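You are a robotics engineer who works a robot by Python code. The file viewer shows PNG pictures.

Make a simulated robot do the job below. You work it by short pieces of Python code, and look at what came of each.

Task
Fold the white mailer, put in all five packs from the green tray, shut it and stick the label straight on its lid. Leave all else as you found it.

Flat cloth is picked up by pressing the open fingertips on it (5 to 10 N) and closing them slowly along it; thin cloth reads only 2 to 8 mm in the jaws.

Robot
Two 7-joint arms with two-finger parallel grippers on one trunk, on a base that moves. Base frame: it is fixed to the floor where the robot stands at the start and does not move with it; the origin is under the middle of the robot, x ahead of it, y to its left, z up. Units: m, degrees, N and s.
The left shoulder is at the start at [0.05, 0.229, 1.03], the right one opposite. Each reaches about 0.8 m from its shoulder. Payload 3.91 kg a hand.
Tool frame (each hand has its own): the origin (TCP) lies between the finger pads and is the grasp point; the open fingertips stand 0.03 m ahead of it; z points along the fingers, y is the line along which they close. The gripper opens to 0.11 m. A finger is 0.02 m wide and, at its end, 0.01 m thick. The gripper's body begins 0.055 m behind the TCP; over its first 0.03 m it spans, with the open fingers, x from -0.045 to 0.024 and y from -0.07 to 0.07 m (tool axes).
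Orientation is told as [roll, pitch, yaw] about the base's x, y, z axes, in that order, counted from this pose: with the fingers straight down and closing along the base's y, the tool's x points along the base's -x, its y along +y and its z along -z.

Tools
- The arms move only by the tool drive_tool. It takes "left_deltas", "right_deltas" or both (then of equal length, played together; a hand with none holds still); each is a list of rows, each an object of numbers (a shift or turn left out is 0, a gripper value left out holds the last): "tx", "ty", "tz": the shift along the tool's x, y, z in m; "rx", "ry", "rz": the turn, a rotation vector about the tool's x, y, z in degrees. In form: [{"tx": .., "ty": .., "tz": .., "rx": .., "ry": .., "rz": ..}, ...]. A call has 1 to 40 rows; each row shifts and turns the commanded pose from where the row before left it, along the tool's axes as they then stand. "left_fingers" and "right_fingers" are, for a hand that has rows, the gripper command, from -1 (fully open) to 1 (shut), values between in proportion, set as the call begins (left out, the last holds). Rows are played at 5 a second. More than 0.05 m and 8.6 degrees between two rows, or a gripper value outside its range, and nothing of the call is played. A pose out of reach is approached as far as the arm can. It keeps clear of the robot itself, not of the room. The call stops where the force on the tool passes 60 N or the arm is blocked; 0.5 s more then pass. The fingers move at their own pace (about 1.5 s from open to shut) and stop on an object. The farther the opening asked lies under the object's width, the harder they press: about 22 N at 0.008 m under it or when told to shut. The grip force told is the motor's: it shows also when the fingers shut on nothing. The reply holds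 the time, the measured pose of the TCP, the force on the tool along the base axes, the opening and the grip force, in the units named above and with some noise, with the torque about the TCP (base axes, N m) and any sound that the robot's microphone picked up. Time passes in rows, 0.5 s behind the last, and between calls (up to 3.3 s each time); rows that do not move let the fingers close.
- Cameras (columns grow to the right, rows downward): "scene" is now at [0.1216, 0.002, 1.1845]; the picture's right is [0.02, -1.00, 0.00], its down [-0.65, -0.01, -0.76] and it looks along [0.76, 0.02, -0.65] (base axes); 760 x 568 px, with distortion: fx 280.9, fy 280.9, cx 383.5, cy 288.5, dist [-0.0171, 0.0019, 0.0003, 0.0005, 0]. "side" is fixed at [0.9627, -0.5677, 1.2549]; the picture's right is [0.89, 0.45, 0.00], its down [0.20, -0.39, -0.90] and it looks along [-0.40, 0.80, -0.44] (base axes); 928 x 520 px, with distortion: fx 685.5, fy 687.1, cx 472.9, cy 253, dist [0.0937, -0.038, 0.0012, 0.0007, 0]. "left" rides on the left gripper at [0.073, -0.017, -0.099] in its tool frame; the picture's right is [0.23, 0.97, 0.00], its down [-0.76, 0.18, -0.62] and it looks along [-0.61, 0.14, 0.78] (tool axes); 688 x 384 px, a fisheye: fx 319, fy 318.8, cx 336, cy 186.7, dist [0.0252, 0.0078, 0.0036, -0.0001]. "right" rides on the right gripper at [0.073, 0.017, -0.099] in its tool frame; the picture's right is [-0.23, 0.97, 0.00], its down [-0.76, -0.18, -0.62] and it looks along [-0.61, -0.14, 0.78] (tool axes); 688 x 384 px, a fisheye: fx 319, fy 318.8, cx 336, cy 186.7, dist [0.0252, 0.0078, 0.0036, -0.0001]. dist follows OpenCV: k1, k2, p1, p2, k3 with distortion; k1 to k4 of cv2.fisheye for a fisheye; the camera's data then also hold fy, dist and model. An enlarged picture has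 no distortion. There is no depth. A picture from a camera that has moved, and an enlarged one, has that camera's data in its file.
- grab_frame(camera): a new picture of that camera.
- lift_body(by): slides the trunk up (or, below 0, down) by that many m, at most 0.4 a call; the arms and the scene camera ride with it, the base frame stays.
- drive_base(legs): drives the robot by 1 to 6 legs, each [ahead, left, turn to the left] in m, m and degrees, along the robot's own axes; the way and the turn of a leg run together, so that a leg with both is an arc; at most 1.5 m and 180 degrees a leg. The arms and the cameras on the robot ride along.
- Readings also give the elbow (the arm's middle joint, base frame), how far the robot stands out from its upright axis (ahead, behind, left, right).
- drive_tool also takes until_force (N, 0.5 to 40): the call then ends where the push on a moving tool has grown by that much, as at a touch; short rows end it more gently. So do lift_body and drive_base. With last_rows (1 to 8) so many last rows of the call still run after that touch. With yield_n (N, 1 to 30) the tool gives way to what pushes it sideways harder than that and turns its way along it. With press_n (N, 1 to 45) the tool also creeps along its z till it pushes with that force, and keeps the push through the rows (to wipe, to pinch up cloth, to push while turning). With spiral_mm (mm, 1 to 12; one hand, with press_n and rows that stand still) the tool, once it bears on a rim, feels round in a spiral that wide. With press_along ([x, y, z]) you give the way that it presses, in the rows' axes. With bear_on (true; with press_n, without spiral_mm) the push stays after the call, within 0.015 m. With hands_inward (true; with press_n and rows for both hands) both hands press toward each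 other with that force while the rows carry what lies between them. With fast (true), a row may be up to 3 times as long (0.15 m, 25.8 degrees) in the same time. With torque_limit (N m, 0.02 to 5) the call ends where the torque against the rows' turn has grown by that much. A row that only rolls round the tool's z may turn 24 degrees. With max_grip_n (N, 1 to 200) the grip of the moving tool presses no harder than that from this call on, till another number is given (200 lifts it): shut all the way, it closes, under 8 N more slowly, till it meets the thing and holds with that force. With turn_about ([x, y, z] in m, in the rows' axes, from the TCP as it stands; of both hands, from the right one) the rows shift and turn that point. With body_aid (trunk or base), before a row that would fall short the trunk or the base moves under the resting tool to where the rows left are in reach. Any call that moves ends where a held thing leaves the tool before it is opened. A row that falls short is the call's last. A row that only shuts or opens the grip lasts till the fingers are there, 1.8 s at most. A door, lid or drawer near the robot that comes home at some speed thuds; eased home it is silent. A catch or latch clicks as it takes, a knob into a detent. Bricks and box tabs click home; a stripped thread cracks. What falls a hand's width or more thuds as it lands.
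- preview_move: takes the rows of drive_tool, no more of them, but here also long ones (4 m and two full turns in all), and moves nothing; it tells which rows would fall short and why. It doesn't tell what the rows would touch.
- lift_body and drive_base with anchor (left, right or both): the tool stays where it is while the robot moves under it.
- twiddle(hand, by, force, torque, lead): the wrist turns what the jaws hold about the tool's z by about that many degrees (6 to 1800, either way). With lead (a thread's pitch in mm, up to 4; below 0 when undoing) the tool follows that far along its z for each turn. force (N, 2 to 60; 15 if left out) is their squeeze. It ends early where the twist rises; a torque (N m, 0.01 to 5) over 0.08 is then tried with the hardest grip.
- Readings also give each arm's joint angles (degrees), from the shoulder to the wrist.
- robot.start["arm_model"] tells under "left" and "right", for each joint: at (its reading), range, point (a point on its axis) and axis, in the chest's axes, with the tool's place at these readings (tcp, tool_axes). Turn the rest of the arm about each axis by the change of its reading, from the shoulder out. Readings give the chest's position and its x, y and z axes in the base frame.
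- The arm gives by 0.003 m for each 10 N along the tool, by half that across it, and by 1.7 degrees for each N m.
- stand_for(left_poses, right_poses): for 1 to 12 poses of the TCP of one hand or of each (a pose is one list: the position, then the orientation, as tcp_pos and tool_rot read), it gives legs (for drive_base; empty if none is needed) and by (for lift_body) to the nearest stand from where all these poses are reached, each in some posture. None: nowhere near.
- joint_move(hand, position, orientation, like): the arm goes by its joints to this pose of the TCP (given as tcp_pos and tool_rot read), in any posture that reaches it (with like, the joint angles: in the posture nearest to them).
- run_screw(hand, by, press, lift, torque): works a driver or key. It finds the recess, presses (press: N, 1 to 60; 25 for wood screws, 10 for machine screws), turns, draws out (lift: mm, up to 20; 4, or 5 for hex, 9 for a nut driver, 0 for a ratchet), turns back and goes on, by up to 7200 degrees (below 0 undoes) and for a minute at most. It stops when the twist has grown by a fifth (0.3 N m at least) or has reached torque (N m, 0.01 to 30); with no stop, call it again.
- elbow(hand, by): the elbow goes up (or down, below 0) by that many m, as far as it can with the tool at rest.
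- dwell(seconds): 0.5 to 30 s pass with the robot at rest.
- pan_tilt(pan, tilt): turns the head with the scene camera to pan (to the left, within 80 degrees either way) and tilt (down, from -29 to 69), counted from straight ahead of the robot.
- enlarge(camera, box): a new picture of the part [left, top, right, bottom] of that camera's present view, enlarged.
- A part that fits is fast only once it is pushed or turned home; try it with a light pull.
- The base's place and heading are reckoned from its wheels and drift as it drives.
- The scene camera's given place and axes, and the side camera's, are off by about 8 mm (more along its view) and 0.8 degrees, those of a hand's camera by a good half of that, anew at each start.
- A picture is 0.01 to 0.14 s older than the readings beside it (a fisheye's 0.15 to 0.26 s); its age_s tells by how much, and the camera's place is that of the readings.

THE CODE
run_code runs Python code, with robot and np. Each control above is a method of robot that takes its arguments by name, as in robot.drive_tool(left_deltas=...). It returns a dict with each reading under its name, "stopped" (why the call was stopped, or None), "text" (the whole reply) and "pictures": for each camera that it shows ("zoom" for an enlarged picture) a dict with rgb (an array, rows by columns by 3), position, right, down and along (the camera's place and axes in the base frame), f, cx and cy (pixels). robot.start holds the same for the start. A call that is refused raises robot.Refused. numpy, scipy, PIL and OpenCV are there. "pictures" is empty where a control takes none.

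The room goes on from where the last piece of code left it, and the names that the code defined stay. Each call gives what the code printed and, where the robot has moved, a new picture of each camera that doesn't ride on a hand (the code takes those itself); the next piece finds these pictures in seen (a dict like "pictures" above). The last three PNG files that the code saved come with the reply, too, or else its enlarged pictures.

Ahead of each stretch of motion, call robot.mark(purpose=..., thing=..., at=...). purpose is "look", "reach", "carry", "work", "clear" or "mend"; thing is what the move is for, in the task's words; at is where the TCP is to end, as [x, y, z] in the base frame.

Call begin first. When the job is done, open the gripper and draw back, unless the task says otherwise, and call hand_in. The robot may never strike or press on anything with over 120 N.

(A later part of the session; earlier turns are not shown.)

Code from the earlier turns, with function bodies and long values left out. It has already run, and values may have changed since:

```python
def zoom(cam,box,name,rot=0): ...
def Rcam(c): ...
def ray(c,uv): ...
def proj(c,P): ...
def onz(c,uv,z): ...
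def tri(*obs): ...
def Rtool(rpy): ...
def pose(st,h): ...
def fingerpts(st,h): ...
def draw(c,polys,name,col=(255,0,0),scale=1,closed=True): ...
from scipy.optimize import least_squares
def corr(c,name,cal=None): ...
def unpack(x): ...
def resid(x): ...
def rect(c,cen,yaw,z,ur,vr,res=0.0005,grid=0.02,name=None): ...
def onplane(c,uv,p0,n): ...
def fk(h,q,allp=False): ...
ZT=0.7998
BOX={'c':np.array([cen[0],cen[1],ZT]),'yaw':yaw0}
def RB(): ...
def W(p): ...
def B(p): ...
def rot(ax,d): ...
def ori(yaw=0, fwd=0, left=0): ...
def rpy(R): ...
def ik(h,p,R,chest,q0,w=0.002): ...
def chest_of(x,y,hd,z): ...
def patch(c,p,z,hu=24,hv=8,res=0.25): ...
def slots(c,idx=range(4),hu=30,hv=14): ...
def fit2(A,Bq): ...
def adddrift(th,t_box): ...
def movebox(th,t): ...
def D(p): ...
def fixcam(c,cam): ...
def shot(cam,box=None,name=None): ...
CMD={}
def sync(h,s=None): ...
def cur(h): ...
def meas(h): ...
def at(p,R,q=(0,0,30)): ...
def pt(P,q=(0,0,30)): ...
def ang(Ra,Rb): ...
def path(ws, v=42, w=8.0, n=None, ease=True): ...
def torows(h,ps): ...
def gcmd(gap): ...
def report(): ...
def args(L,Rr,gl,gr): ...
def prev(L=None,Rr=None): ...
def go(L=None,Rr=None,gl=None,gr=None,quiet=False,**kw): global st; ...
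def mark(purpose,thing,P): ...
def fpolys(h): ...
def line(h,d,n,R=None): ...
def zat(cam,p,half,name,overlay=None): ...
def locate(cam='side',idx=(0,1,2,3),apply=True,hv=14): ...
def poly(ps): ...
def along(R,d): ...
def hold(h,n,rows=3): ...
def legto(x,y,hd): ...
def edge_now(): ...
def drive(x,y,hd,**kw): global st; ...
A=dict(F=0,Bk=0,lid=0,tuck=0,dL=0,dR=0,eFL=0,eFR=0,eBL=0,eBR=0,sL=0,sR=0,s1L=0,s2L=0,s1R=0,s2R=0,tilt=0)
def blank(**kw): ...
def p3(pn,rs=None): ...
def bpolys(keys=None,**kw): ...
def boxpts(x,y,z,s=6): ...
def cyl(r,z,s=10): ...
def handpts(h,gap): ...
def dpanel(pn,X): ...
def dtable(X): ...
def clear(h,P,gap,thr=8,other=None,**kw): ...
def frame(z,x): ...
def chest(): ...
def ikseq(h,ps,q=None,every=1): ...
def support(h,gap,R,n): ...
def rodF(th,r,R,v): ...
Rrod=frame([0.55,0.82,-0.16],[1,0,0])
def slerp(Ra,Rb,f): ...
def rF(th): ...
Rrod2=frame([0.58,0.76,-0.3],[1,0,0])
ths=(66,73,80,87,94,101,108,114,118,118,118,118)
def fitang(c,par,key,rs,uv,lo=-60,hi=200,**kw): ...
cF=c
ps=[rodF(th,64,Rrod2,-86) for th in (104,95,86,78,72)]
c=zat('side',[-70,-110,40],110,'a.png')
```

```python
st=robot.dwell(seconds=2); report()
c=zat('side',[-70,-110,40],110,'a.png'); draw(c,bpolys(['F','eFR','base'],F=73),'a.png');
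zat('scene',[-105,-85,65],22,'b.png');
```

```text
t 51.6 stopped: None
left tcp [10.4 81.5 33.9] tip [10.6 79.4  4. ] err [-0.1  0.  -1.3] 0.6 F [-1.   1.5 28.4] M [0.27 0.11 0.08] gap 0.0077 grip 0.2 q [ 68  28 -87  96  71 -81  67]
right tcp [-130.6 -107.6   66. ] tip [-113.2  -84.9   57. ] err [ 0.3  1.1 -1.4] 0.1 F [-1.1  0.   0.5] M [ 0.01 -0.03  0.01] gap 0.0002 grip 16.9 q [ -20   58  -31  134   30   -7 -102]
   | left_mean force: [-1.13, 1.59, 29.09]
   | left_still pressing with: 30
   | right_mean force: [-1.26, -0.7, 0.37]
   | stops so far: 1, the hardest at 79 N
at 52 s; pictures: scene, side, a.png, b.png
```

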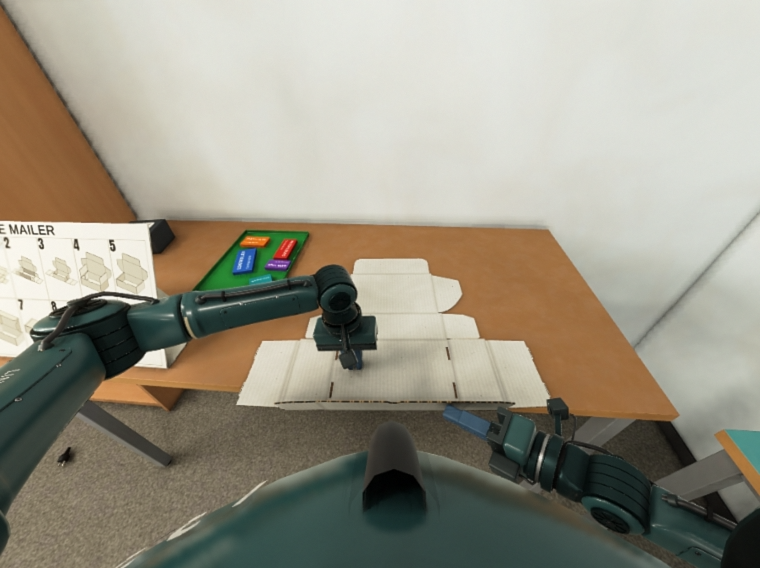

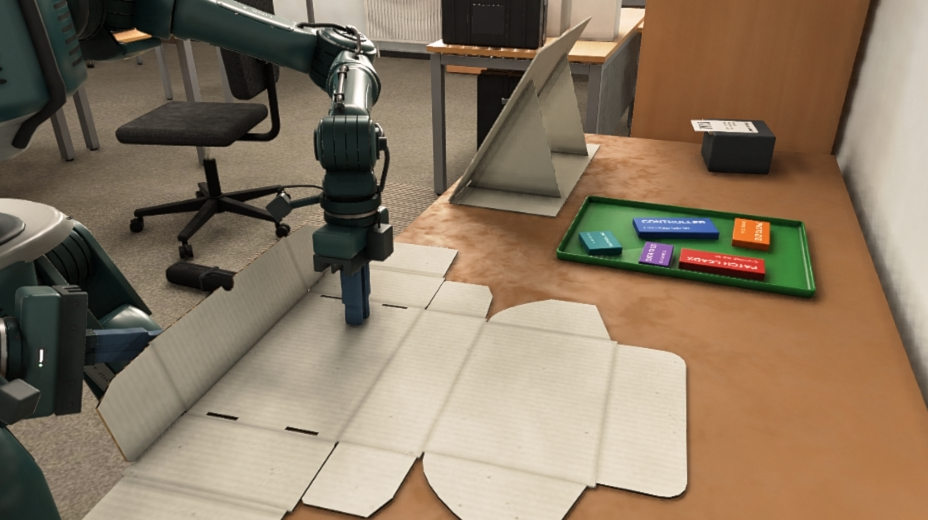

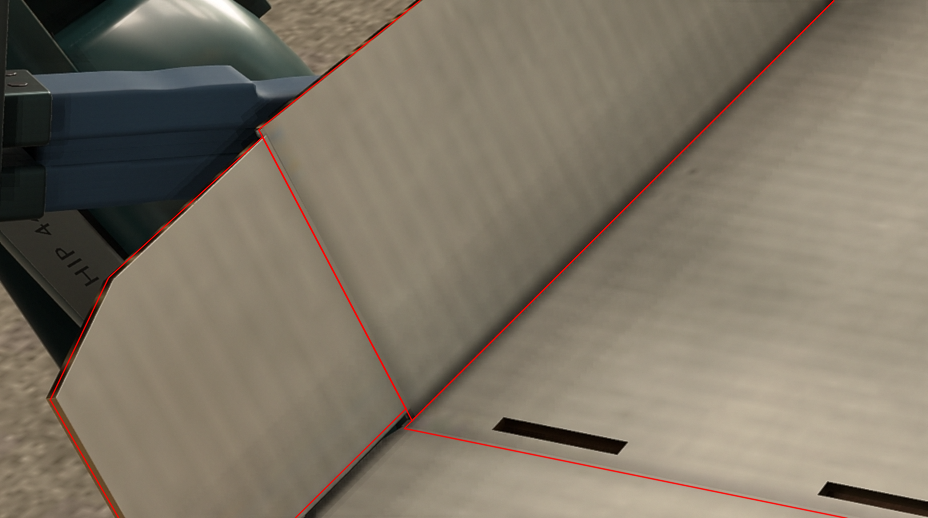

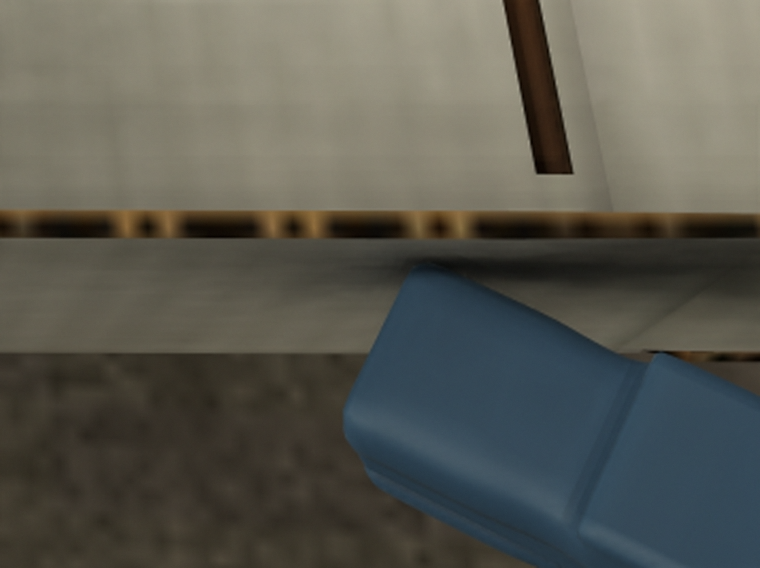

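```python
Rrod3=frame([0.45,0.62,-0.64],[1,0,0])
def RF(th): return slerp(Rrod2,Rrod3,float(np.clip((th-85)/55,0,1)))
ths=(80,90,100,110,119,128,136,144,150,155,155,155,155,155)
ps=[rodF(th,66,RF(th),-80) for th in ths]
for th,P in list(zip(ths,ps))[:10]: print(th,clear('right',P,0,F=th,other=(meas('left'),8)),clear('left',meas('left'),8,F=th))
mark('work','front wall of the white mailer',ps[-1])
go(None,ps)
c=zat('side',[-50,-110,30],110,'a.png'); draw(c,bpolys(['F','eFR','base'],F=150),'a.png');
```

```text
80 ['f-/F 0', 'f+/F 2'] ['f-/base 1', 'f-/table 4', 'f+/base 0', 'f+/table 3']
90 ['f-/F 0', 'f+/F 0'] ['f-/base 1', 'f-/table 4', 'f+/base 0', 'f+/table 3']
100 ['f-/F 1', 'f+/F 0'] ['f-/base 1', 'f-/table 4', 'f+/base 0', 'f+/table 3']
110 ['f-/F 3', 'f+/F 0'] ['f-/base 1', 'f-/table 4', 'f+/base 0', 'f+/table 3']
119 ['f-/F 4', 'f+/F 0'] ['f-/base 1', 'f-/table 4', 'f+/base 0', 'f+/table 3']
128 ['f-/F 5', 'f+/F 0'] ['f-/base 1', 'f-/table 4', 'f+/base 0', 'f+/table 3']
136 ['f-/F 5', 'f+/F 0'] ['f-/base 1', 'f-/table 4', 'f+/base 0', 'f+/table 3']
144 ['f-/F 6', 'f+/F 0'] ['f-/base 1', 'f-/table 4', 'f+/base 0', 'f+/table 3']
150 ['f-/F 6', 'f+/F 0'] ['f-/base 1', 'f-/table 4', 'f+/base 0', 'f+/table 3']
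155 ['f-/F 6', 'f+/F 0'] ['f-/base 1', 'f-/F 6', 'f-/table 4', 'f+/base 0', 'f+/F 7', 'f+/table 3']
t 54.5 stopped: None
left tcp [11.8 81.6 33.5] tip [12.1 79.4  3.6] err [ 1.3  0.2 -1.7] 0.8 F [ 3.   0.5 29.2] M [0.22 0.03 0.13] gap 0.0073 grip 0.1 q [ 68  28 -87  96  71 -81  67]
right tcp [-42.2 -98.4  61.9] tip [-28.7 -79.5  42.9] err [-3.4  0.3  5.4] 0.7 F [-8.9 -0.9  9.7] M [ 0.12 -0.02  0.04] gap 0.0002 grip 17.0 q [  18   53  -47  126   46  -43 -112]
   | left_mean force: [2.64, 0.82, 29.36]
   | left_still pressing with: 30
   | right_mean force: [-8.65, -2.5, 10.73]
   | right joints allow a turn about the tool's z of: [220.0, -160.0]
   | stops so far: 1, the hardest at 79 N
at 55 s; pictures: scene, side, a.png
```

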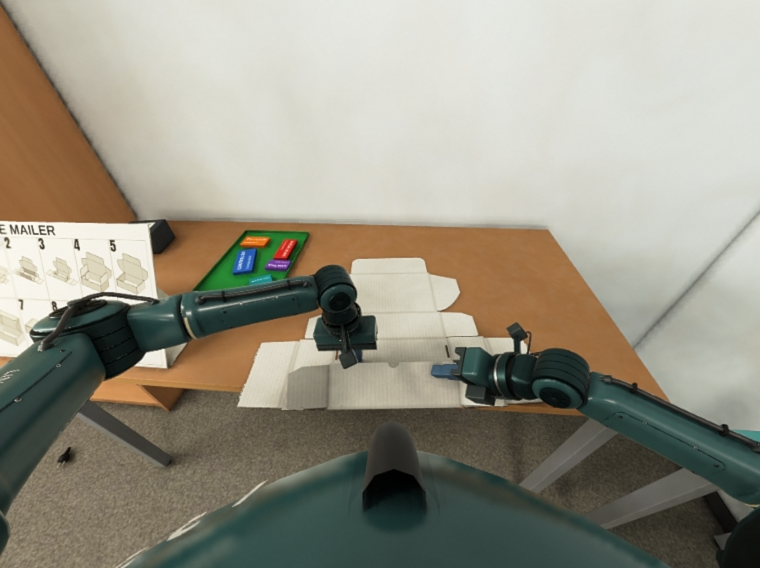

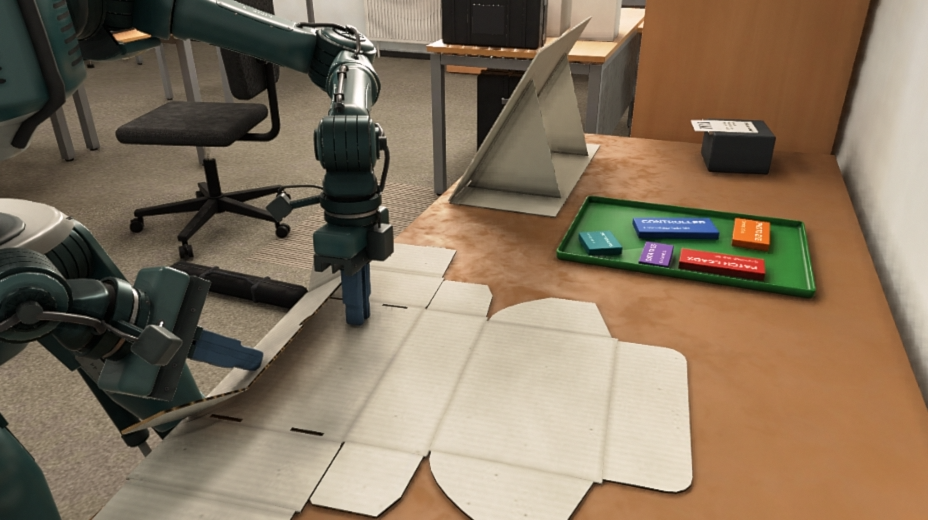

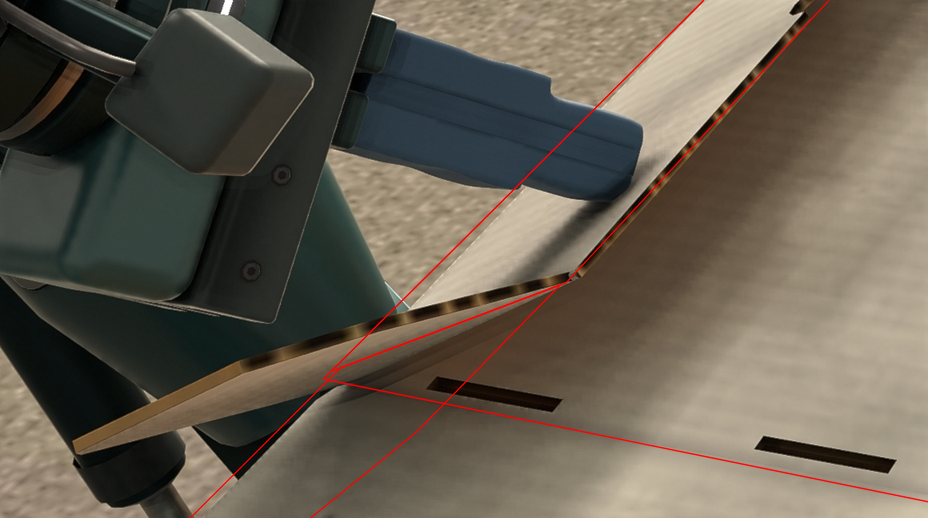

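```python
cF=c; locate(idx=(1,3),hv=9,apply=False)
ths=(146,134,120,106,94,84,76,70)
ps=[rodF(th,64,slerp(Rrod2,Rrod3,float(np.clip((th-40)/100,0,1))),-82) for th in ths]
mark('clear','front wall of the white mailer',ps[-1])
go(None,ps)
locate(idx=(1,2,3),hv=9)
c=zat('side',[-70,-110,40],110,'a.png'); draw(c,bpolys(['F','eFR','base'],F=90),'a.png');
```

```text
slots [[43.3, 121.4], [49.1, -120.8]] turn 1.38 shift [ 3.2 -0.7] res 0.1
t 57.0 stopped: None
left tcp [11.9 81.5 33.5] tip [12.  79.4  3.6] err [ 1.3  0.  -1.7] 0.4 F [ 1.1 -0.6 31.6] M [0.2  0.06 0.06] gap 0.0073 grip 0.1 q [ 68  28 -87  96  71 -81  67]
right tcp [-132.5 -105.4   70.7] tip [-116.2  -83.4   58.5] err [-0.3 -1.4  1.4] 0.4 F [-0.6  0.7  0.4] M [-0.01  0.02  0.02] gap 0.0002 grip 16.8 q [-15  61 -34 137  24 -18 -96]
   | left_still pressing with: 30
   | right joints allow a turn about the tool's z of: [250.0, -180.0]
   | stops so far: 1, the hardest at 79 N
slots [[43.3, 121.4], [-37.6, -122.7], [49.2, -120.7]] turn 1.29 shift [ 3.  -0.6] res 0.4
at 57 s; pictures: scene, side, a.png
```

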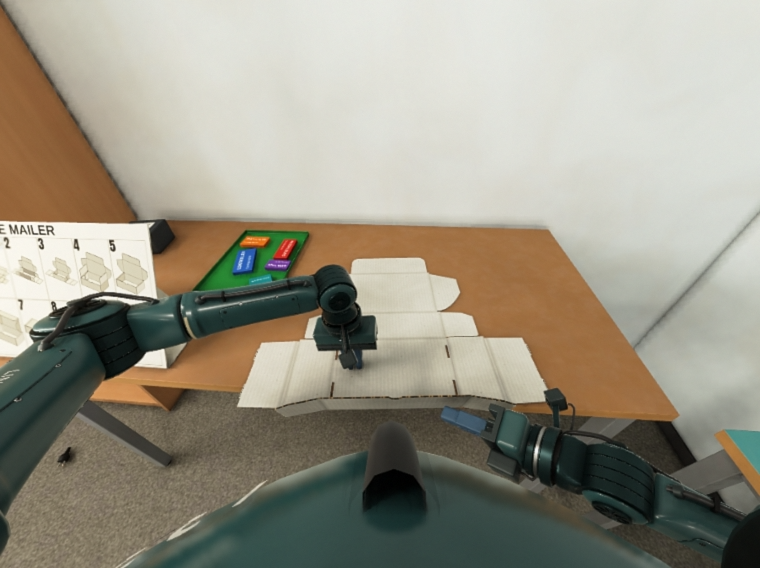

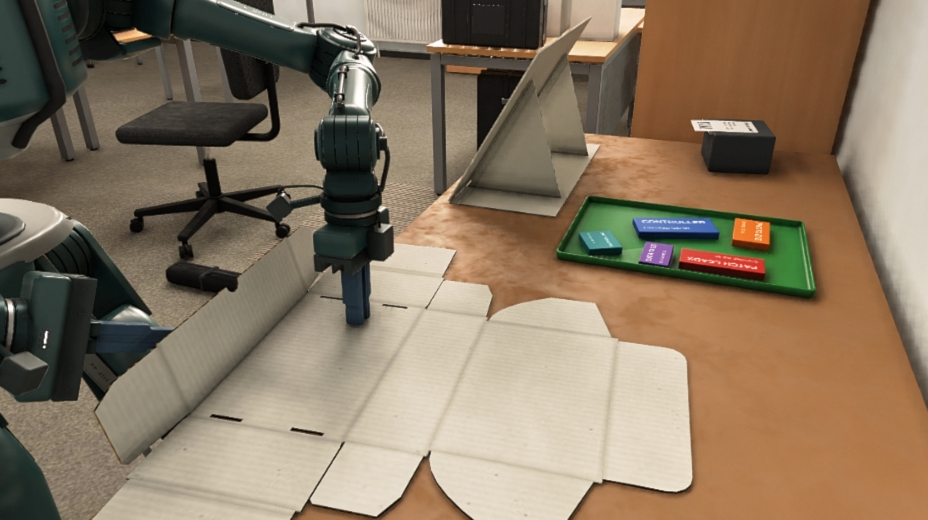

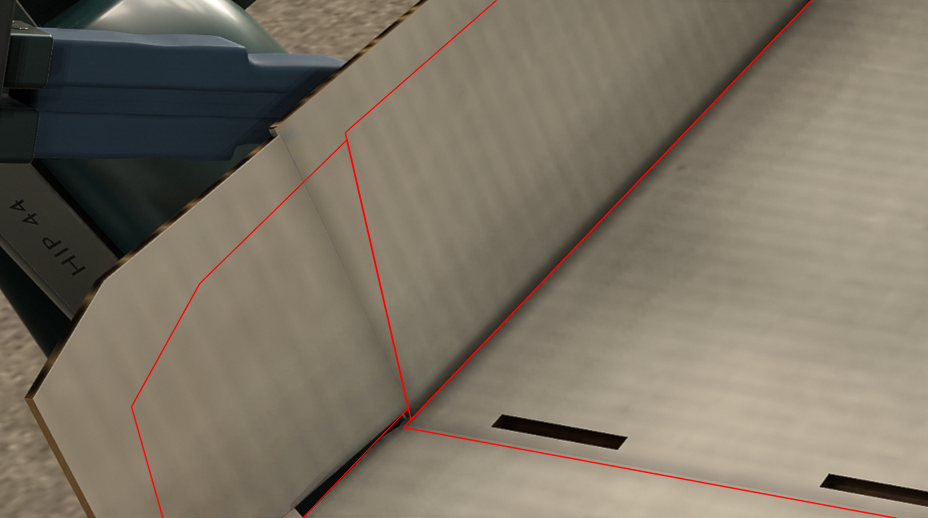

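```python
print(fitang(c,'F','F',(82.5,-124.5),(272,128)),fitang(c,'eFR','eFR',(64.5,77),(29,398),lo=-60,hi=60,F=75.5))
ths=(82,95,108,119,129,137,142,145,145,145,145,145)
ps=[rodF(th,68,slerp(Rrod2,Rrod3,float(np.clip((th-40)/100,0,1))),-78) for th in ths]
mark('work','front wall of the white mailer',ps[-1])
go(None,ps)
c1=zat('side',[-50,-110,30],110,'a.png')
def meanF(h='right'):
    return RB().T@np.array(st[h+'_mean force'])
print(meanF())
for s in (1.5,2,3):
    st=robot.dwell(seconds=s); print(st['t'],meanF())
c=zat('side',[-50,-110,30],110,'b.png'); draw(c,bpolys(['F','base'],F=140),'b.png');
```

```text
(np.float64(76.0), np.float64(1.3)) (np.float64(-8.5), np.float64(3.7))
t 59.5 stopped: None
left tcp [10.7 81.9 33.5] tip [10.8 79.8  3.6] err [ 1.3  0.  -1.7] 0.5 F [ 1.3  0.5 29.2] M [0.24 0.05 0.06] gap 0.0073 grip 0.0 q [ 68  28 -87  96  71 -81  67]
right tcp [-47.9 -96.4  70.1] tip [-34.4 -77.6  51. ] err [-3.   0.2  2.4] 0.3 F [-6.5 -0.2  3.4] M [0.01 0.08 0.05] gap 0.0002 grip 17.3 q [  22   54  -49  127   49  -43 -112]
   | left_mean force: [2.13, 0.66, 29.65]
   | left_still pressing with: 30
   | right_mean force: [-6.61, -2.17, 3.09]
   | right joints allow a turn about the tool's z of: [240.0, -160.0]
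   | stops so far: 1, the hardest at 79 N
[-6.9244 -0.6737  3.09  ]
61.0 [-6.2631 -0.9242  2.69  ]
63.0 [-5.9158 -0.7458  2.67  ]
66.0 [-5.5361 -0.6976  2.61  ]
at 66 s; pictures: scene, side, a.png, b.png
```

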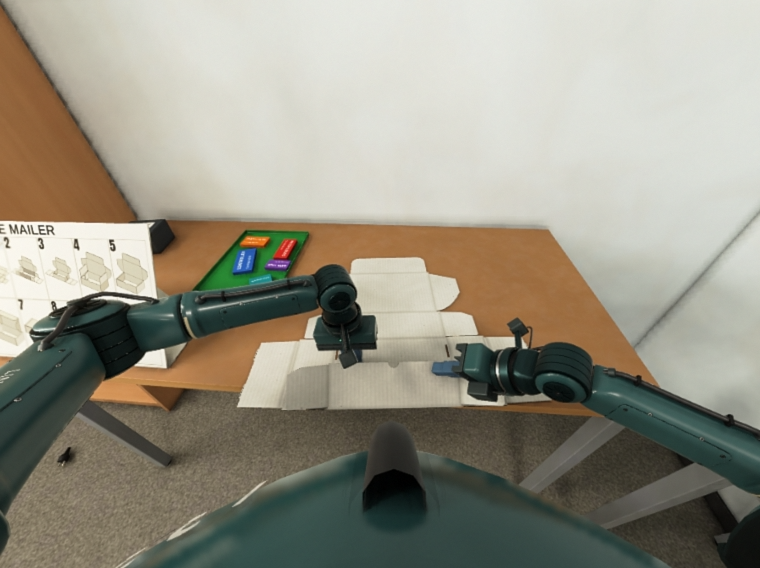

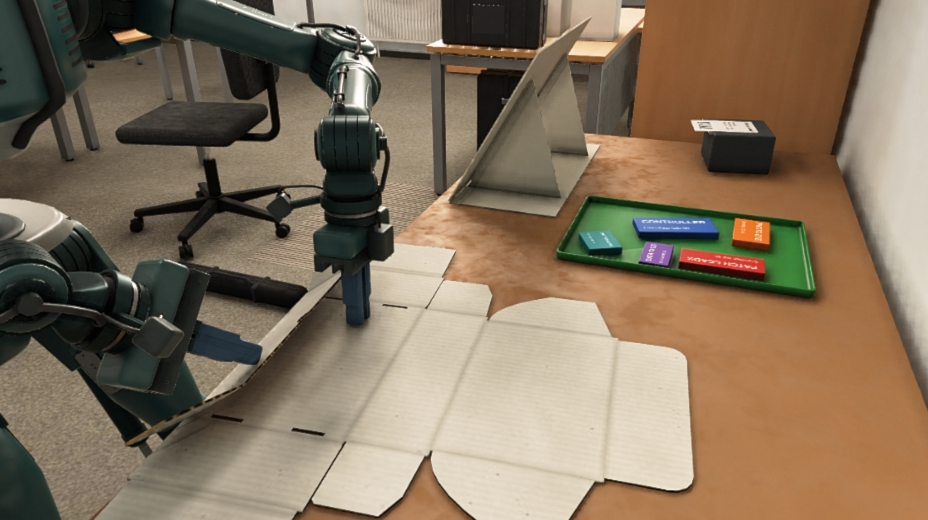

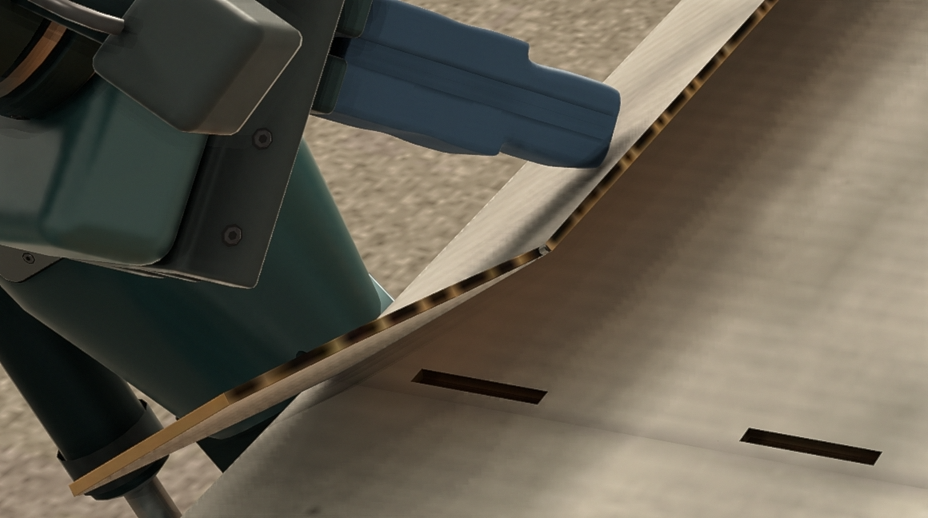

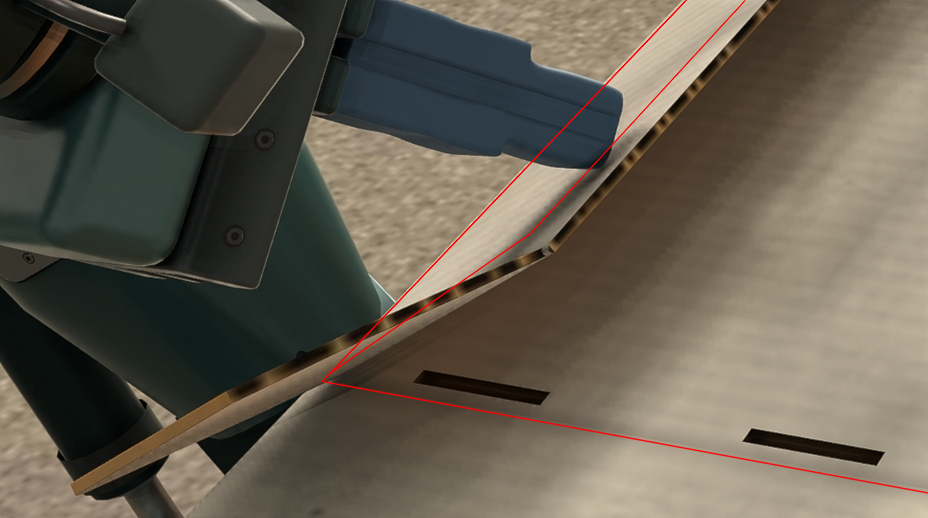

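```python
print(fitang(c,'F','F',(82.5,-124.5),(547,250)))
ths=(134,120,106,94,84,76,70)
ps=[rodF(th,64,slerp(Rrod2,Rrod3,float(np.clip((th-30)/110,0,1))),-82-(145-th)*0.1) for th in ths]
mark('clear','front wall of the white mailer',ps[-1])
go(None,ps)
locate(idx=(1,2,3),hv=9)
c=zat('side',[-70,-110,40],110,'a.png'); draw(c,bpolys(['F','eFR','base'],F=76),'a.png');
```

```text
(np.float64(144.0), np.float64(1.5))
t 67.8 stopped: None
left tcp [10.9 81.9 33.5] tip [11.  79.7  3.6] err [ 1.5 -0.  -1.7] 0.4 F [ 1.4  0.3 30.8] M [0.24 0.07 0.04] gap 0.0073 grip 0.0 q [ 68  28 -87  96  71 -81  67]
right tcp [-131.2 -112.2   71. ] tip [-115.2  -90.3   58.1] err [ 0.7 -0.9  1. ] 0.1 F [-0.7  0.3  0.3] M [-0.01 -0.01  0.02] gap 0.0002 grip 17.8 q [-10  65 -37 137  29 -16 -97]
   | left_still pressing with: 30
   | right joints allow a turn about the tool's z of: [290.0, -180.0]
   | stops so far: 1, the hardest at 79 N
slots [[43.1, 121.1], [-42.4, -121.4], [44.6, -121.0]] turn 0.23 shift [ 0.6 -0.1] res 0.5
at 68 s; pictures: scene, side, a.png
```

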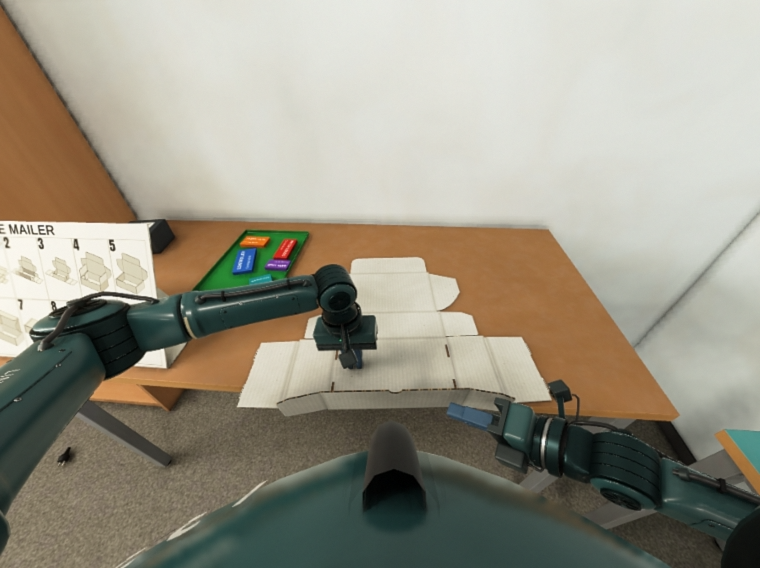

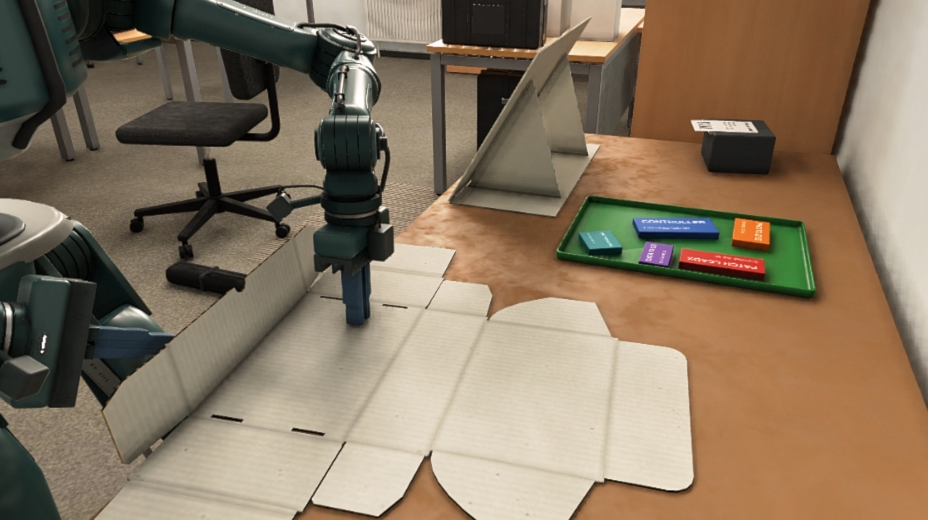

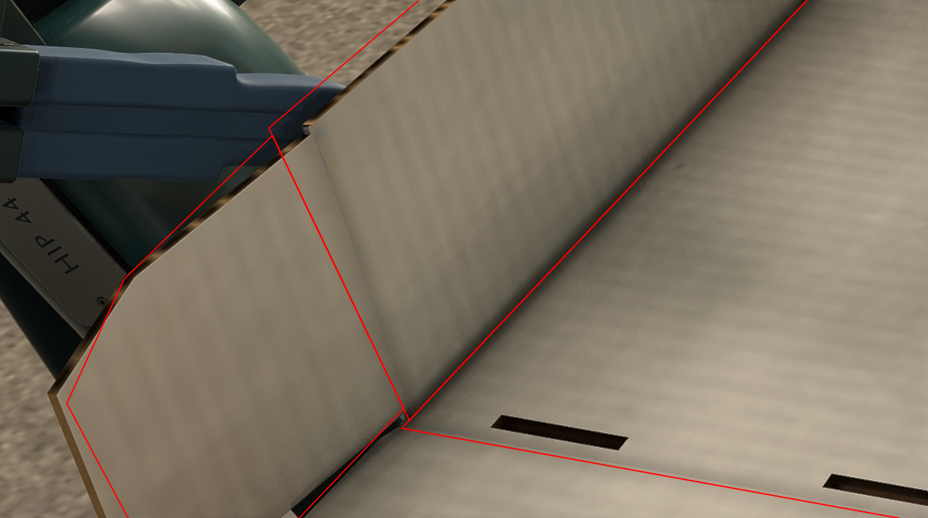

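```python
print(fitang(c,'F','F',(82.5,-124.5),(307,129)),fitang(c,'eFR','eFR',(64.5,77),(52,395),lo=-60,hi=60,F=83))
A.update(F=83,eFR=-15,eFL=-15)
ue,rel=edge_now(); print(ue,rel,B([*st['robot x, y, heading'][:2],ZT]),st['robot x, y, heading'][2]-BOX['yaw'])
def rodR(al,be,xh=(1,0,0)):
    al,be=np.radians([al,be]); return frame([np.sin(al)*np.cos(be),np.cos(al)*np.cos(be),-np.sin(be)],xh)
def rodB(th,r,R,v):
    a=np.radians(th); d=np.array([np.cos(a),0,np.sin(a)]); n=np.array([-np.sin(a),0,np.cos(a)])
    return at(np.array([81,v,1.5])+r*d-n*(1.5+support('right',0,R,n)),R)
KB=np.array([[14,107,-126,0,30],[22,107,-126,0,23],[32,107,-126,0,13],[45,107,-126,0,3],[60,107,-126,-2,0],[72,105,-126,-12,3],[84,98,-118,-24,10],[94,82,-104,-28,20],[103,70,-95,-31,29],[115,67,-90,-33,36],[130,66,-88,-33,42],[146,66,-88,-33,46]],float)
def poseB(th):
    k=[np.interp(th,KB[:,0],KB[:,i]) for i in range(1,5)]; return rodB(th,k[0],rodR(k[2],k[3]),k[1])
Lh2=at([-10,30,6.5],ori(0,25,0))
def lidang(th):
    # lid crease angle at which the lid just clears the holding hand
    X=np.concatenate([v for k,v in handpts('left',8).items()])@Lh2[1].T+Lh2[0]; X=X[(np.abs(X[:,1])<116)]
    a=np.radians(th); h=np.array([81+82*np.cos(a),1.5+82*np.sin(a)]); Y=X[:,[0,2]]-h; Y=Y[np.linalg.norm(Y,axis=1)<236]
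    an=np.degrees(np.arctan2(Y[:,1],Y[:,0]))%360; return min(0,an.min()-2-th)
for th in KB[:,0]:
    la=lidang(th); e=-max(0,th-118)*1.6; P=poseB(th)
    print(th,round(la),np.round(pt(P)),clear('right',P,0,other=(Lh2,8),Bk=th,lid=la,eBR=e,eBL=e))
print(clear('left',Lh2,8))
t=W([-365,-10,0]); ch=chest_of(t[0],t[1],BOX['yaw']-2,1.158); q=np.array([40,40,-50,60,20,-30,-100.])
for th in KB[:,0]:
    P=poseB(th); q,e=ik('right',W(P[0]),RB()@P[1],ch,q); print(th,np.round(q).astype(int),round(e*1000,1))
q,e=ik('left',W(Lh2[0]),RB()@Lh2[1],ch,st['left_joint angles']); print(np.round(q),e)
```

```text
(np.float64(83.5), np.float64(2.1)) (np.float64(-9.0), np.float64(2.0))
-60.37062622873183 -5.29252231549582 [-434.5137   24.8549    0.    ] -1.247705069966285
14.0 0 [ 188. -126.   15.] ['f-/lid 5', 'f-/dR 0', 'f+/dR 0', 'f+/table 7', 'body/table 6']
22.0 0 [ 185. -126.   29.] ['f-/lid 6', 'f-/dR 0', 'f+/dR 0', 'body/table 7']
32.0 0 [ 180. -126.   45.] ['f-/lid 8', 'f-/dR 0', 'f+/dR 3', 'body/table 6']
45.0 0 [ 168. -126.   66.] ['f-/dR 0', 'f+/dR 6']
60.0 0 [ 148. -126.   87.] ['f-/dR 0', 'f+/dR 5']
72.0 0 [ 127. -126.   97.] ['f-/dR 0', 'f+/dR 3']
84.0 0 [ 103. -118.   98.] ['f-/lid 4', 'f-/dR 0', 'f+/Bk 6', 'f+/eBR 8', 'f+/lid 6', 'f+/dR 1']
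94.0 0 [  86. -104.   84.] ['f-/Bk 2', 'f-/lid 1', 'f-/dR 5', 'f+/Bk 0', 'f+/eBR 6', 'f+/lid 0', 'f+/dR 4']
103.0 0 [ 76. -95.  72.] ['f-/Bk 2', 'f-/lid 4', 'f+/Bk 0', 'f+/lid 7']
115.0 0 [ 63. -90.  67.] ['f-/Bk 3', 'f-/lid 7', 'f+/Bk 0']
130.0 -15 [ 47. -88.  59.] ['f-/Bk 4', 'f+/Bk 0']
146.0 -39 [ 32. -88.  46.] ['f-/Bk 5', 'f-/lid 8', 'f+/Bk 0', 'f+/lid 8', 'body/eBR 0']
['f-/base 0', 'f-/table 2', 'f+/base 0', 'f+/table 2']
14.0 [  41   20  -28   58   90  -82 -172] 14.2
22.0 [  38   18  -20   59   90  -85 -172] 20.8
32.0 [  34   14   -9   60   90  -90 -172] 28.9
45.0 [  31    9    3   61   90  -96 -172] 31.0
60.0 [  30    6    8   63   90 -102 -172] 21.8
72.0 [  34    7    6   60   90 -111 -172] 18.4
84.0 [  39   11   -7   58   94 -115 -172] 12.4
94.0 [  40   11  -14   61   89 -115 -170] 0.0
103.0 [  39   11  -18   67   84 -114 -163] 0.0
115.0 [  37   12  -20   75   80 -114 -156] 0.0
130.0 [  34   13  -22   83   77 -114 -150] 0.0
146.0 [  31   14  -24   89   74 -113 -147] 0.0
[ 60.  26. -96. 125.  33. -96. 101.] 3.622289508123634e-05
at 68 s; pictures: none, as the robot has not moved
```

```python
KB[-3:]=[[115,67,-90,-38,40],[130,66,-86,-45,50],[146,66,-84,-50,56]]
for th in (103,115,130,140,146):
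    la=lidang(th); e=-max(0,th-118)*1.7; P=poseB(th)
    print(th,round(la),np.round(pt(P)),clear('right',P,0,other=(Lh2,8),Bk=th,lid=la,eBR=e,eBL=e))
Rw=[cur('right'),at([-152,-165,72],rodR(33,8)),at([-115,-262,82],rodR(16,2)),at([0,-275,68],rodR(5,12)),at([112,-262,42],rodR(0,28))]
pr=path(Rw,v=40); print(len(pr))
for i,P in enumerate(pr): print(i,np.round(pt(P)),clear('right',P,0,thr=12))
ikseq('right',pr,every=2)
uE=lambda v: edge_now()[0]+v*np.tan(np.radians(-edge_now()[1]))
print(uE(60),uE(100),uE(-200))
Ls=at([-66,85,13],ori(0,3,0))
pl=path([cur('left'),at([5,81,14],ori(0,0,-3)),at([-30,83,17],ori(0,2,-1)),Ls],n=8)
print(clear('left',Ls,8))
prev(pl,pr)
```

```text
103 0 [ 76. -95.  72.] ['f-/Bk 2', 'f-/lid 4', 'f+/Bk 0', 'f+/lid 7']
115 0 [ 63. -90.  67.] ['f-/Bk 3', 'f-/lid 6', 'f+/Bk 0']
130 -15 [ 46. -86.  58.] ['f-/Bk 3', 'f-/lid 7', 'f+/Bk 0', 'f+/lid 8']
140 -29 [ 35. -85.  50.] ['f-/Bk 3', 'f-/lid 7', 'f+/Bk 0', 'f+/lid 7']
146 -39 [ 30. -84.  44.] ['f-/Bk 3', 'f-/lid 6', 'f+/Bk 0', 'f+/lid 6']
13
0 [-130. -103.   60.] []
1 [-146. -130.   65.] []
2 [-152. -160.   71.] []
3 [-149. -195.   75.] []
4 [-138. -229.   78.] []
5 [-120. -259.   82.] []
6 [ -87. -268.   79.] []
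7 [ -51. -273.   75.] []
8 [ -14. -275.   70.] []
9 [  23. -275.   64.] []
10 [  60. -271.   55.] []
11 [  96. -265.   46.] []
12 [ 112. -262.   42.] []
0 [-19  70 -32 136  28  -6 -95] 0.0
2 [-34  83 -27 127  34  30 -92] 0.0
4 [-29  88 -27 110  16  53 -65] 0.0
6 [ -2  75 -32  91 -11  69 -34] 0.0
8 [ 23  61 -40  73 -30  80 -19] 0.0
10 [ 44  49 -48  53 -46  87 -14] 0.0
12 [ 58  36 -55  30 -56  93 -18] 0.0
-54.81249242209633 -51.10706988433933 -78.89773891751682
['f-/F 5', 'f+/F 5']
preview: every row is in reach
at 68 s; pictures: scene, side
```

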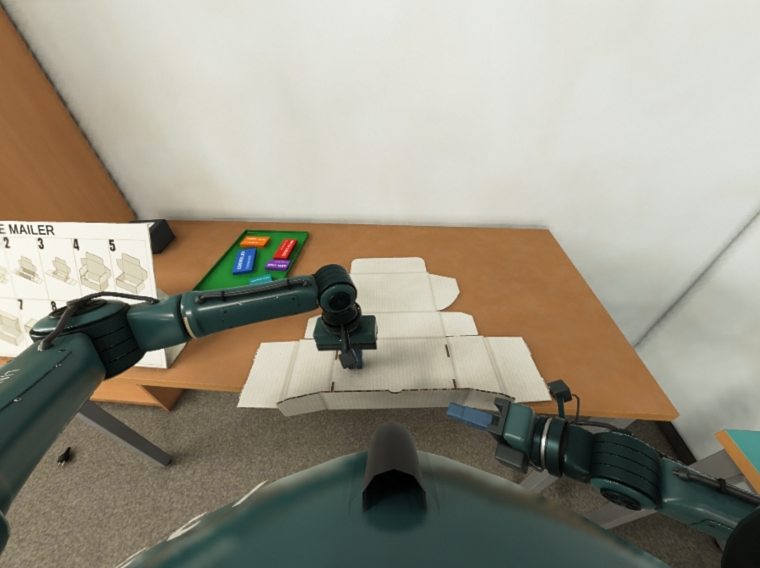

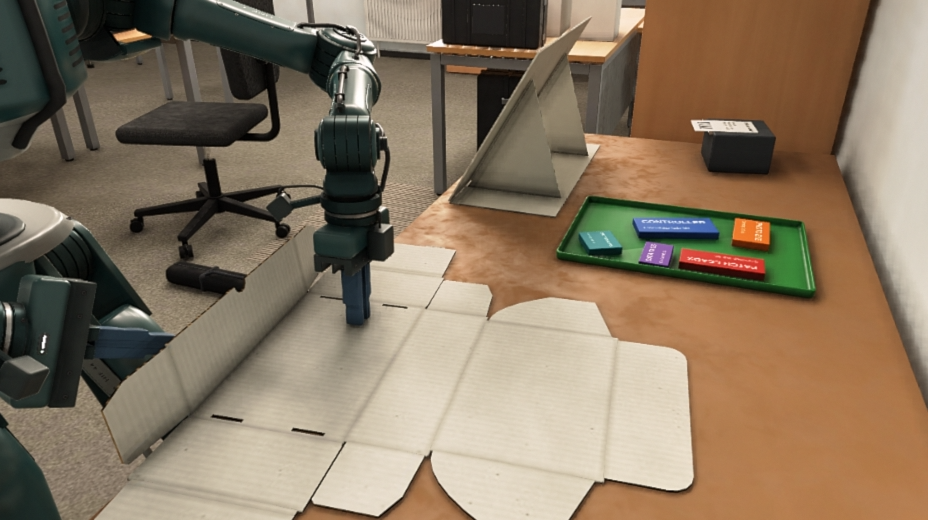

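```python
Rw[-1]=at([100,-258,42],rodR(0,28)); pr=path(Rw,v=40)
mark('reach','back wall of the white mailer',pr[-1])
go(pl,pr)
t=W([-366,5,0]); cl=CMD['left']
drive(t[0],t[1],st['robot x, y, heading'][2],anchor='left')
sc=shot('scene',[290,340,490,450],'a.png'); s1=slots(sc,hv=9); print(s1)
cs=shot('side',[180,270,440,460],'b.png'); s2=slots(cs,hv=9); print(s2)
```

```text
t 71.4 stopped: None
left tcp [-66.7  86.6  32. ] tip [-64.7  86.4   2.1] err [  0.9   1.6 -11. ] 0.8 F [ 5.7 -0.8 14.4] M [ 0.01 -0.25  0.01] gap 0.0078 grip 0.0 q [ 66  31 -90 114  62 -86  85]
right tcp [ 102.2 -283.1   55.2] tip [ 102.2 -256.6   41.1] err [ 2.2  1.4 -0.9] 0.2 F [ 0.1 -0.3 -0.6] M [ 0.02 -0.03 -0.01] gap 0.0002 grip 17.3 q [ 54  39 -51  39 -58  91 -15]
   | left joints allow a turn about the tool's z of: [270.0, -110.0]
   | right joints allow a turn about the tool's z of: [190.0, -160.0]
   | stops so far: 1, the hardest at 79 N
[0.1625, -0.1408, 11.4]
t 73.5 stopped: None
left tcp [-67.2  86.   32.8] tip [-65.6  85.9   2.8] err [0. 0. 0.] 0.0 F [ 0.7  0.9 14.2] M [ 0.03 -0.09  0.05] gap 0.0078 grip 0.1 q [ 63  36 -93 128  58 -89  94]
right tcp [ 171.  -304.2   55.7] tip [ 170.9 -277.8   41.6] err [0. 0. 0.] 0.0 F [-0.7  0.1  0.9] M [-0.01  0.02  0.02] gap 0.0002 grip 17.3 q [ 54  39 -51  39 -58  91 -15]
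   | stops so far: 1, the hardest at 79 N
[[ -22.1021  120.0422]
 [  23.9067  120.9034]
 [ -65.7621 -121.4746]
 [  20.9906 -114.2419]]
[[ -69.3292  118.323 ]
 [      nan       nan]
 [ -66.1911 -120.7629]
 [  48.5714 -120.8637]]
at 74 s; pictures: scene, side, a.png, b.png
```

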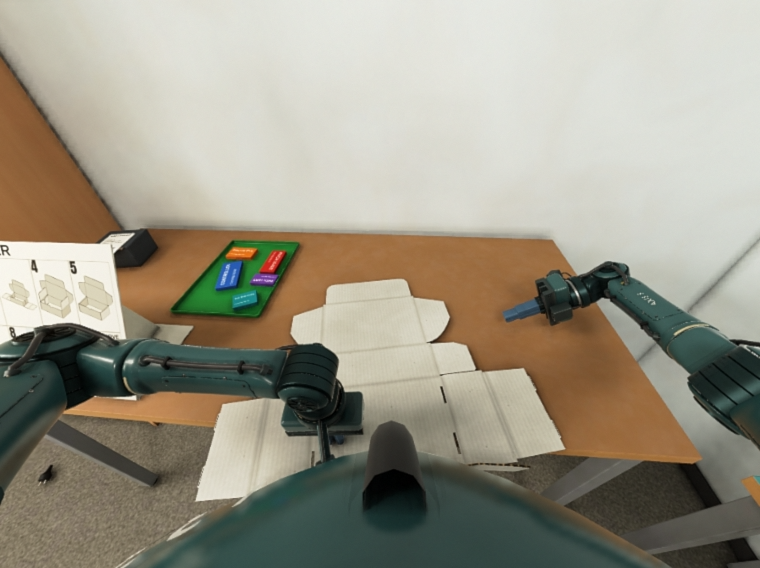

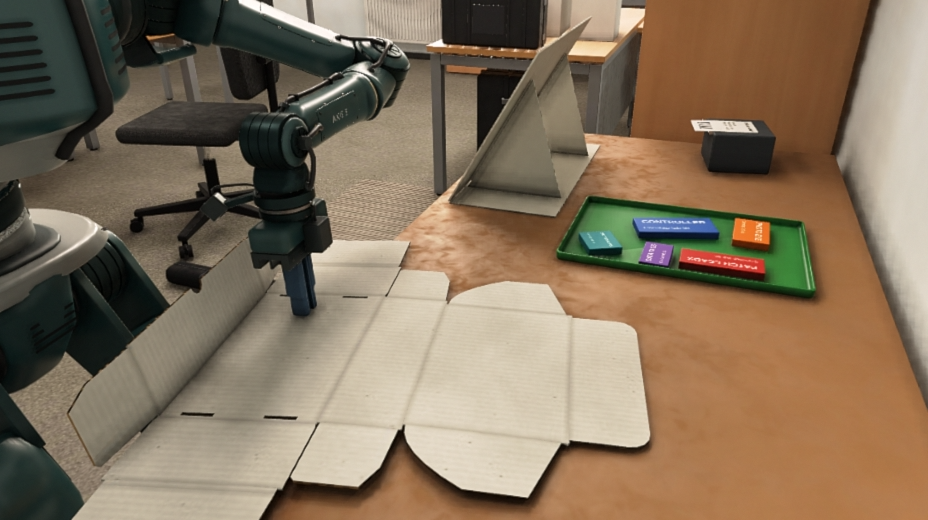

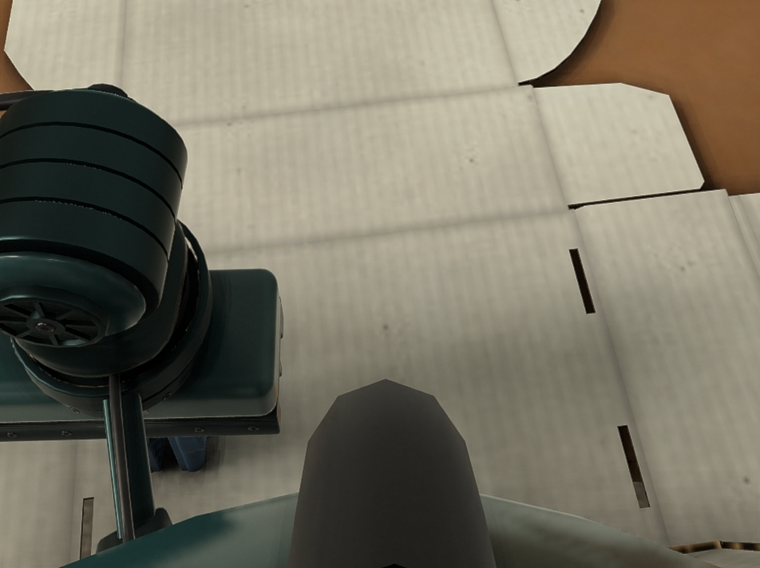

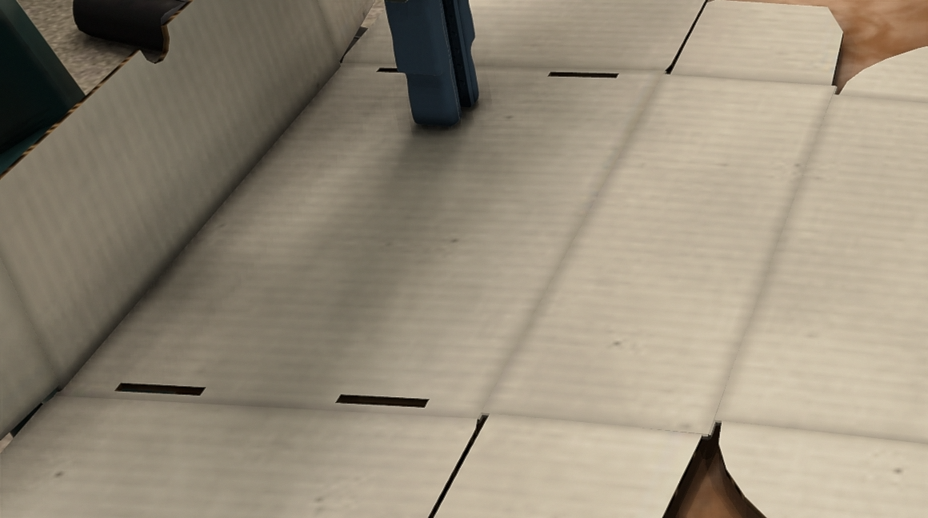

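```python
def sync(h,s=None,comp=True):
    s=st if s is None else s; p,R=pose(s,h)
    if comp:
        F=R.T@np.array(s[h+'_contact_force']); 
        if np.linalg.norm(F)>2: p=p-R@(F*np.array([0.15,0.15,0.3]))/1000
    CMD[h]=(p,R)
def go(L=None,Rr=None,gl=None,gr=None,quiet=False,**kw):
    global st
    st=robot.drive_tool(**args(L,Rr,gl,gr),**kw)
    for h,ps in(('left',L),('right',Rr)):
        if ps: CMD[h]=(W(ps[-1][0]),RB()@ps[-1][1])
    if not quiet: report()
    for h,ps in(('left',L),('right',Rr)):
        if ps and (st['stopped'] or 'press_n' in kw or 'yield_n' in kw):
            R0=CMD[h][1]; sync(h)
            if ang(R0,CMD[h][1])<1.0: CMD[h]=(CMD[h][0],R0)
    return st
def fitblank(obs,pars,x0=None,apply=True,pose_=True):
    # obs: (cam, panel, (r,s), uv[, offset along the panel normal toward its inner face])
    c0=BOX['c'].copy(); y0=BOX['yaw']; n=3 if pose_ else 0
    def setp(x):
        BOX['c']=c0.copy(); BOX['yaw']=y0
        if pose_: movebox(x[2],x[:2])
        return dict(zip(pars,x[n:]))
    def f(x):
        bl=blank(**setp(x)); out=[]
        for o in obs:
            c,k,rs,uv=o[:4]; P=p3(bl[k],rs)[0]
            if len(o)>4: P=P+[0,0,o[4]]
            P=W(P); out+=list((proj(c,P)[0]-uv)*np.linalg.norm(P-c['position'])/c['f']*1000)
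        return np.array(out)
    x=np.r_[np.zeros(n),[A[p] for p in pars]] if x0 is None else np.array(x0,float)
    s=least_squares(f,x,diff_step=None,x_scale=1.0); kw=setp(s.x); print(np.round(s.x[:n],1),{k:round(float(v),1) for k,v in kw.items()},'res mm',np.round(s.fun,1))
    if apply: A.update(kw)
    else: BOX['c']=c0; BOX['yaw']=y0
    return kw
obs=[(cs,'base',(-43,-121.2),(160,389),1.5),(cs,'base',(43,-121.2),(382,401),1.5),(cs,'base',(43,121.2),(583,75),1.5),(cs,'base',(83,126),(669,71),1.5),(cs,'base',(83,-126),(483,417),1.5),
(sc,'base',(43,-121.2),(582,281),1.5),(sc,'base',(-43,-121.2),(634,466),1.5),(sc,'base',(83,-126),(571,207),1.5)]
fitblank(obs,['tilt'],x0=[-30,0,4,3]); sync('left')
print(edge_now(),pt(meas('left')),pt(meas('right')))
c=shot('side',[50,220,680,520]); draw(c,bpolys(),'a.png');
```

```text
[-44.3   2.5   5.6] {'tilt': 3.1} res mm [-0.2  0.  -0.6  0.3  0.3 -0.1 -0.5  0.6 -0.6 -0.1 -0.2 -0.5 -0.6 -0.6 -0.3 -0.1]
(np.float64(-16.053943252111296), np.float64(-10.914615835428496)) [-13.0171  85.0569   2.8443] [ 186.7227 -299.969    41.5696]
at 74 s; pictures: a.png
```

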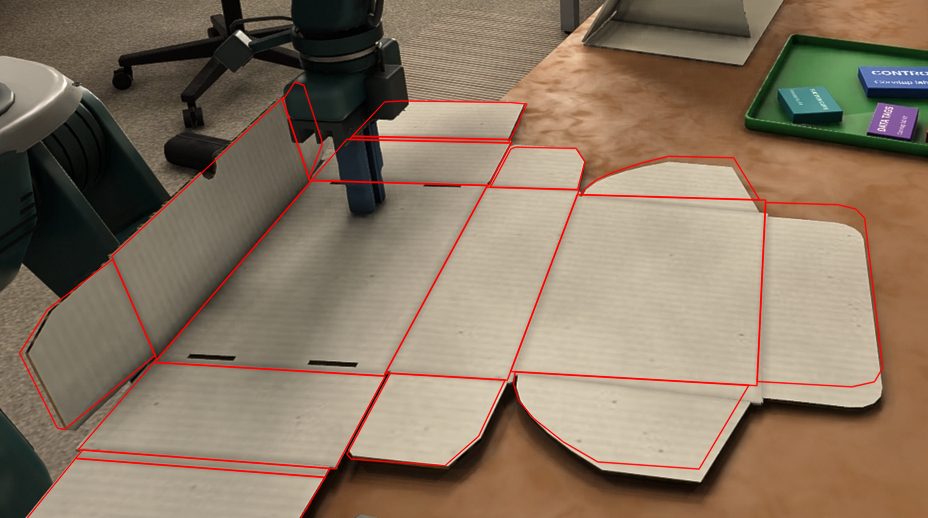

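```python
print(cur('left')[0],meas('left')[0])
Lo=at([16,22,7],ori(0,0,0))
mark('mend','white mailer, slid back square to the table edge',Lo)
p0=cur('left')
pl=[(p0[0]+[0,0,9],p0[1]),(p0[0]+[0,-2,16],p0[1])]+path([(p0[0]+[0,-2,16],p0[1]),at([10,40,14],ori(0,1,0)),Lo],n=6)
go(pl,None,gl=110)
A['tilt']=0
c=locate(idx=(1,2,3),hv=9); print(edge_now(),pt(meas('left')))
```

```text
[-14.6205  85.2378  28.5513] [-14.6148  85.3791  32.8   ]
t 75.6 stopped: None
left tcp [16.2 22.3 41.4] tip [16.3 22.4 11.4] err [0.2 0.3 4.4] 0.5 F [0.2 0.5 0.4] M [ 0.02 -0.02  0.  ] gap 0.1094 grip 0.0 q [ 64  23 -89 114  65 -92  97]
right tcp [ 184.5 -326.2   55.6] tip [ 187.  -299.8   41.5] err [ 0.3  0.1 -0.1] 0.1 F [-0.1 -0.3  0.4] M [ 0.03 -0.    0.  ] gap 0.0002 grip 17.7 q [ 54  39 -51  39 -58  91 -15]
   | left joints allow a turn about the tool's z of: [270.0, -90.0]
   | stops so far: 1, the hardest at 79 N
slots [[42.5, 121.6], [-43.2, -120.9], [43.4, -120.7]] turn 0.15 shift [-0.2  0.4] res 0.3
(np.float64(-15.781807991021353), np.float64(-11.069573295197817)) [16.6057 21.9726 11.4006]
at 76 s; pictures: scene, side, 181_zoom.png
```

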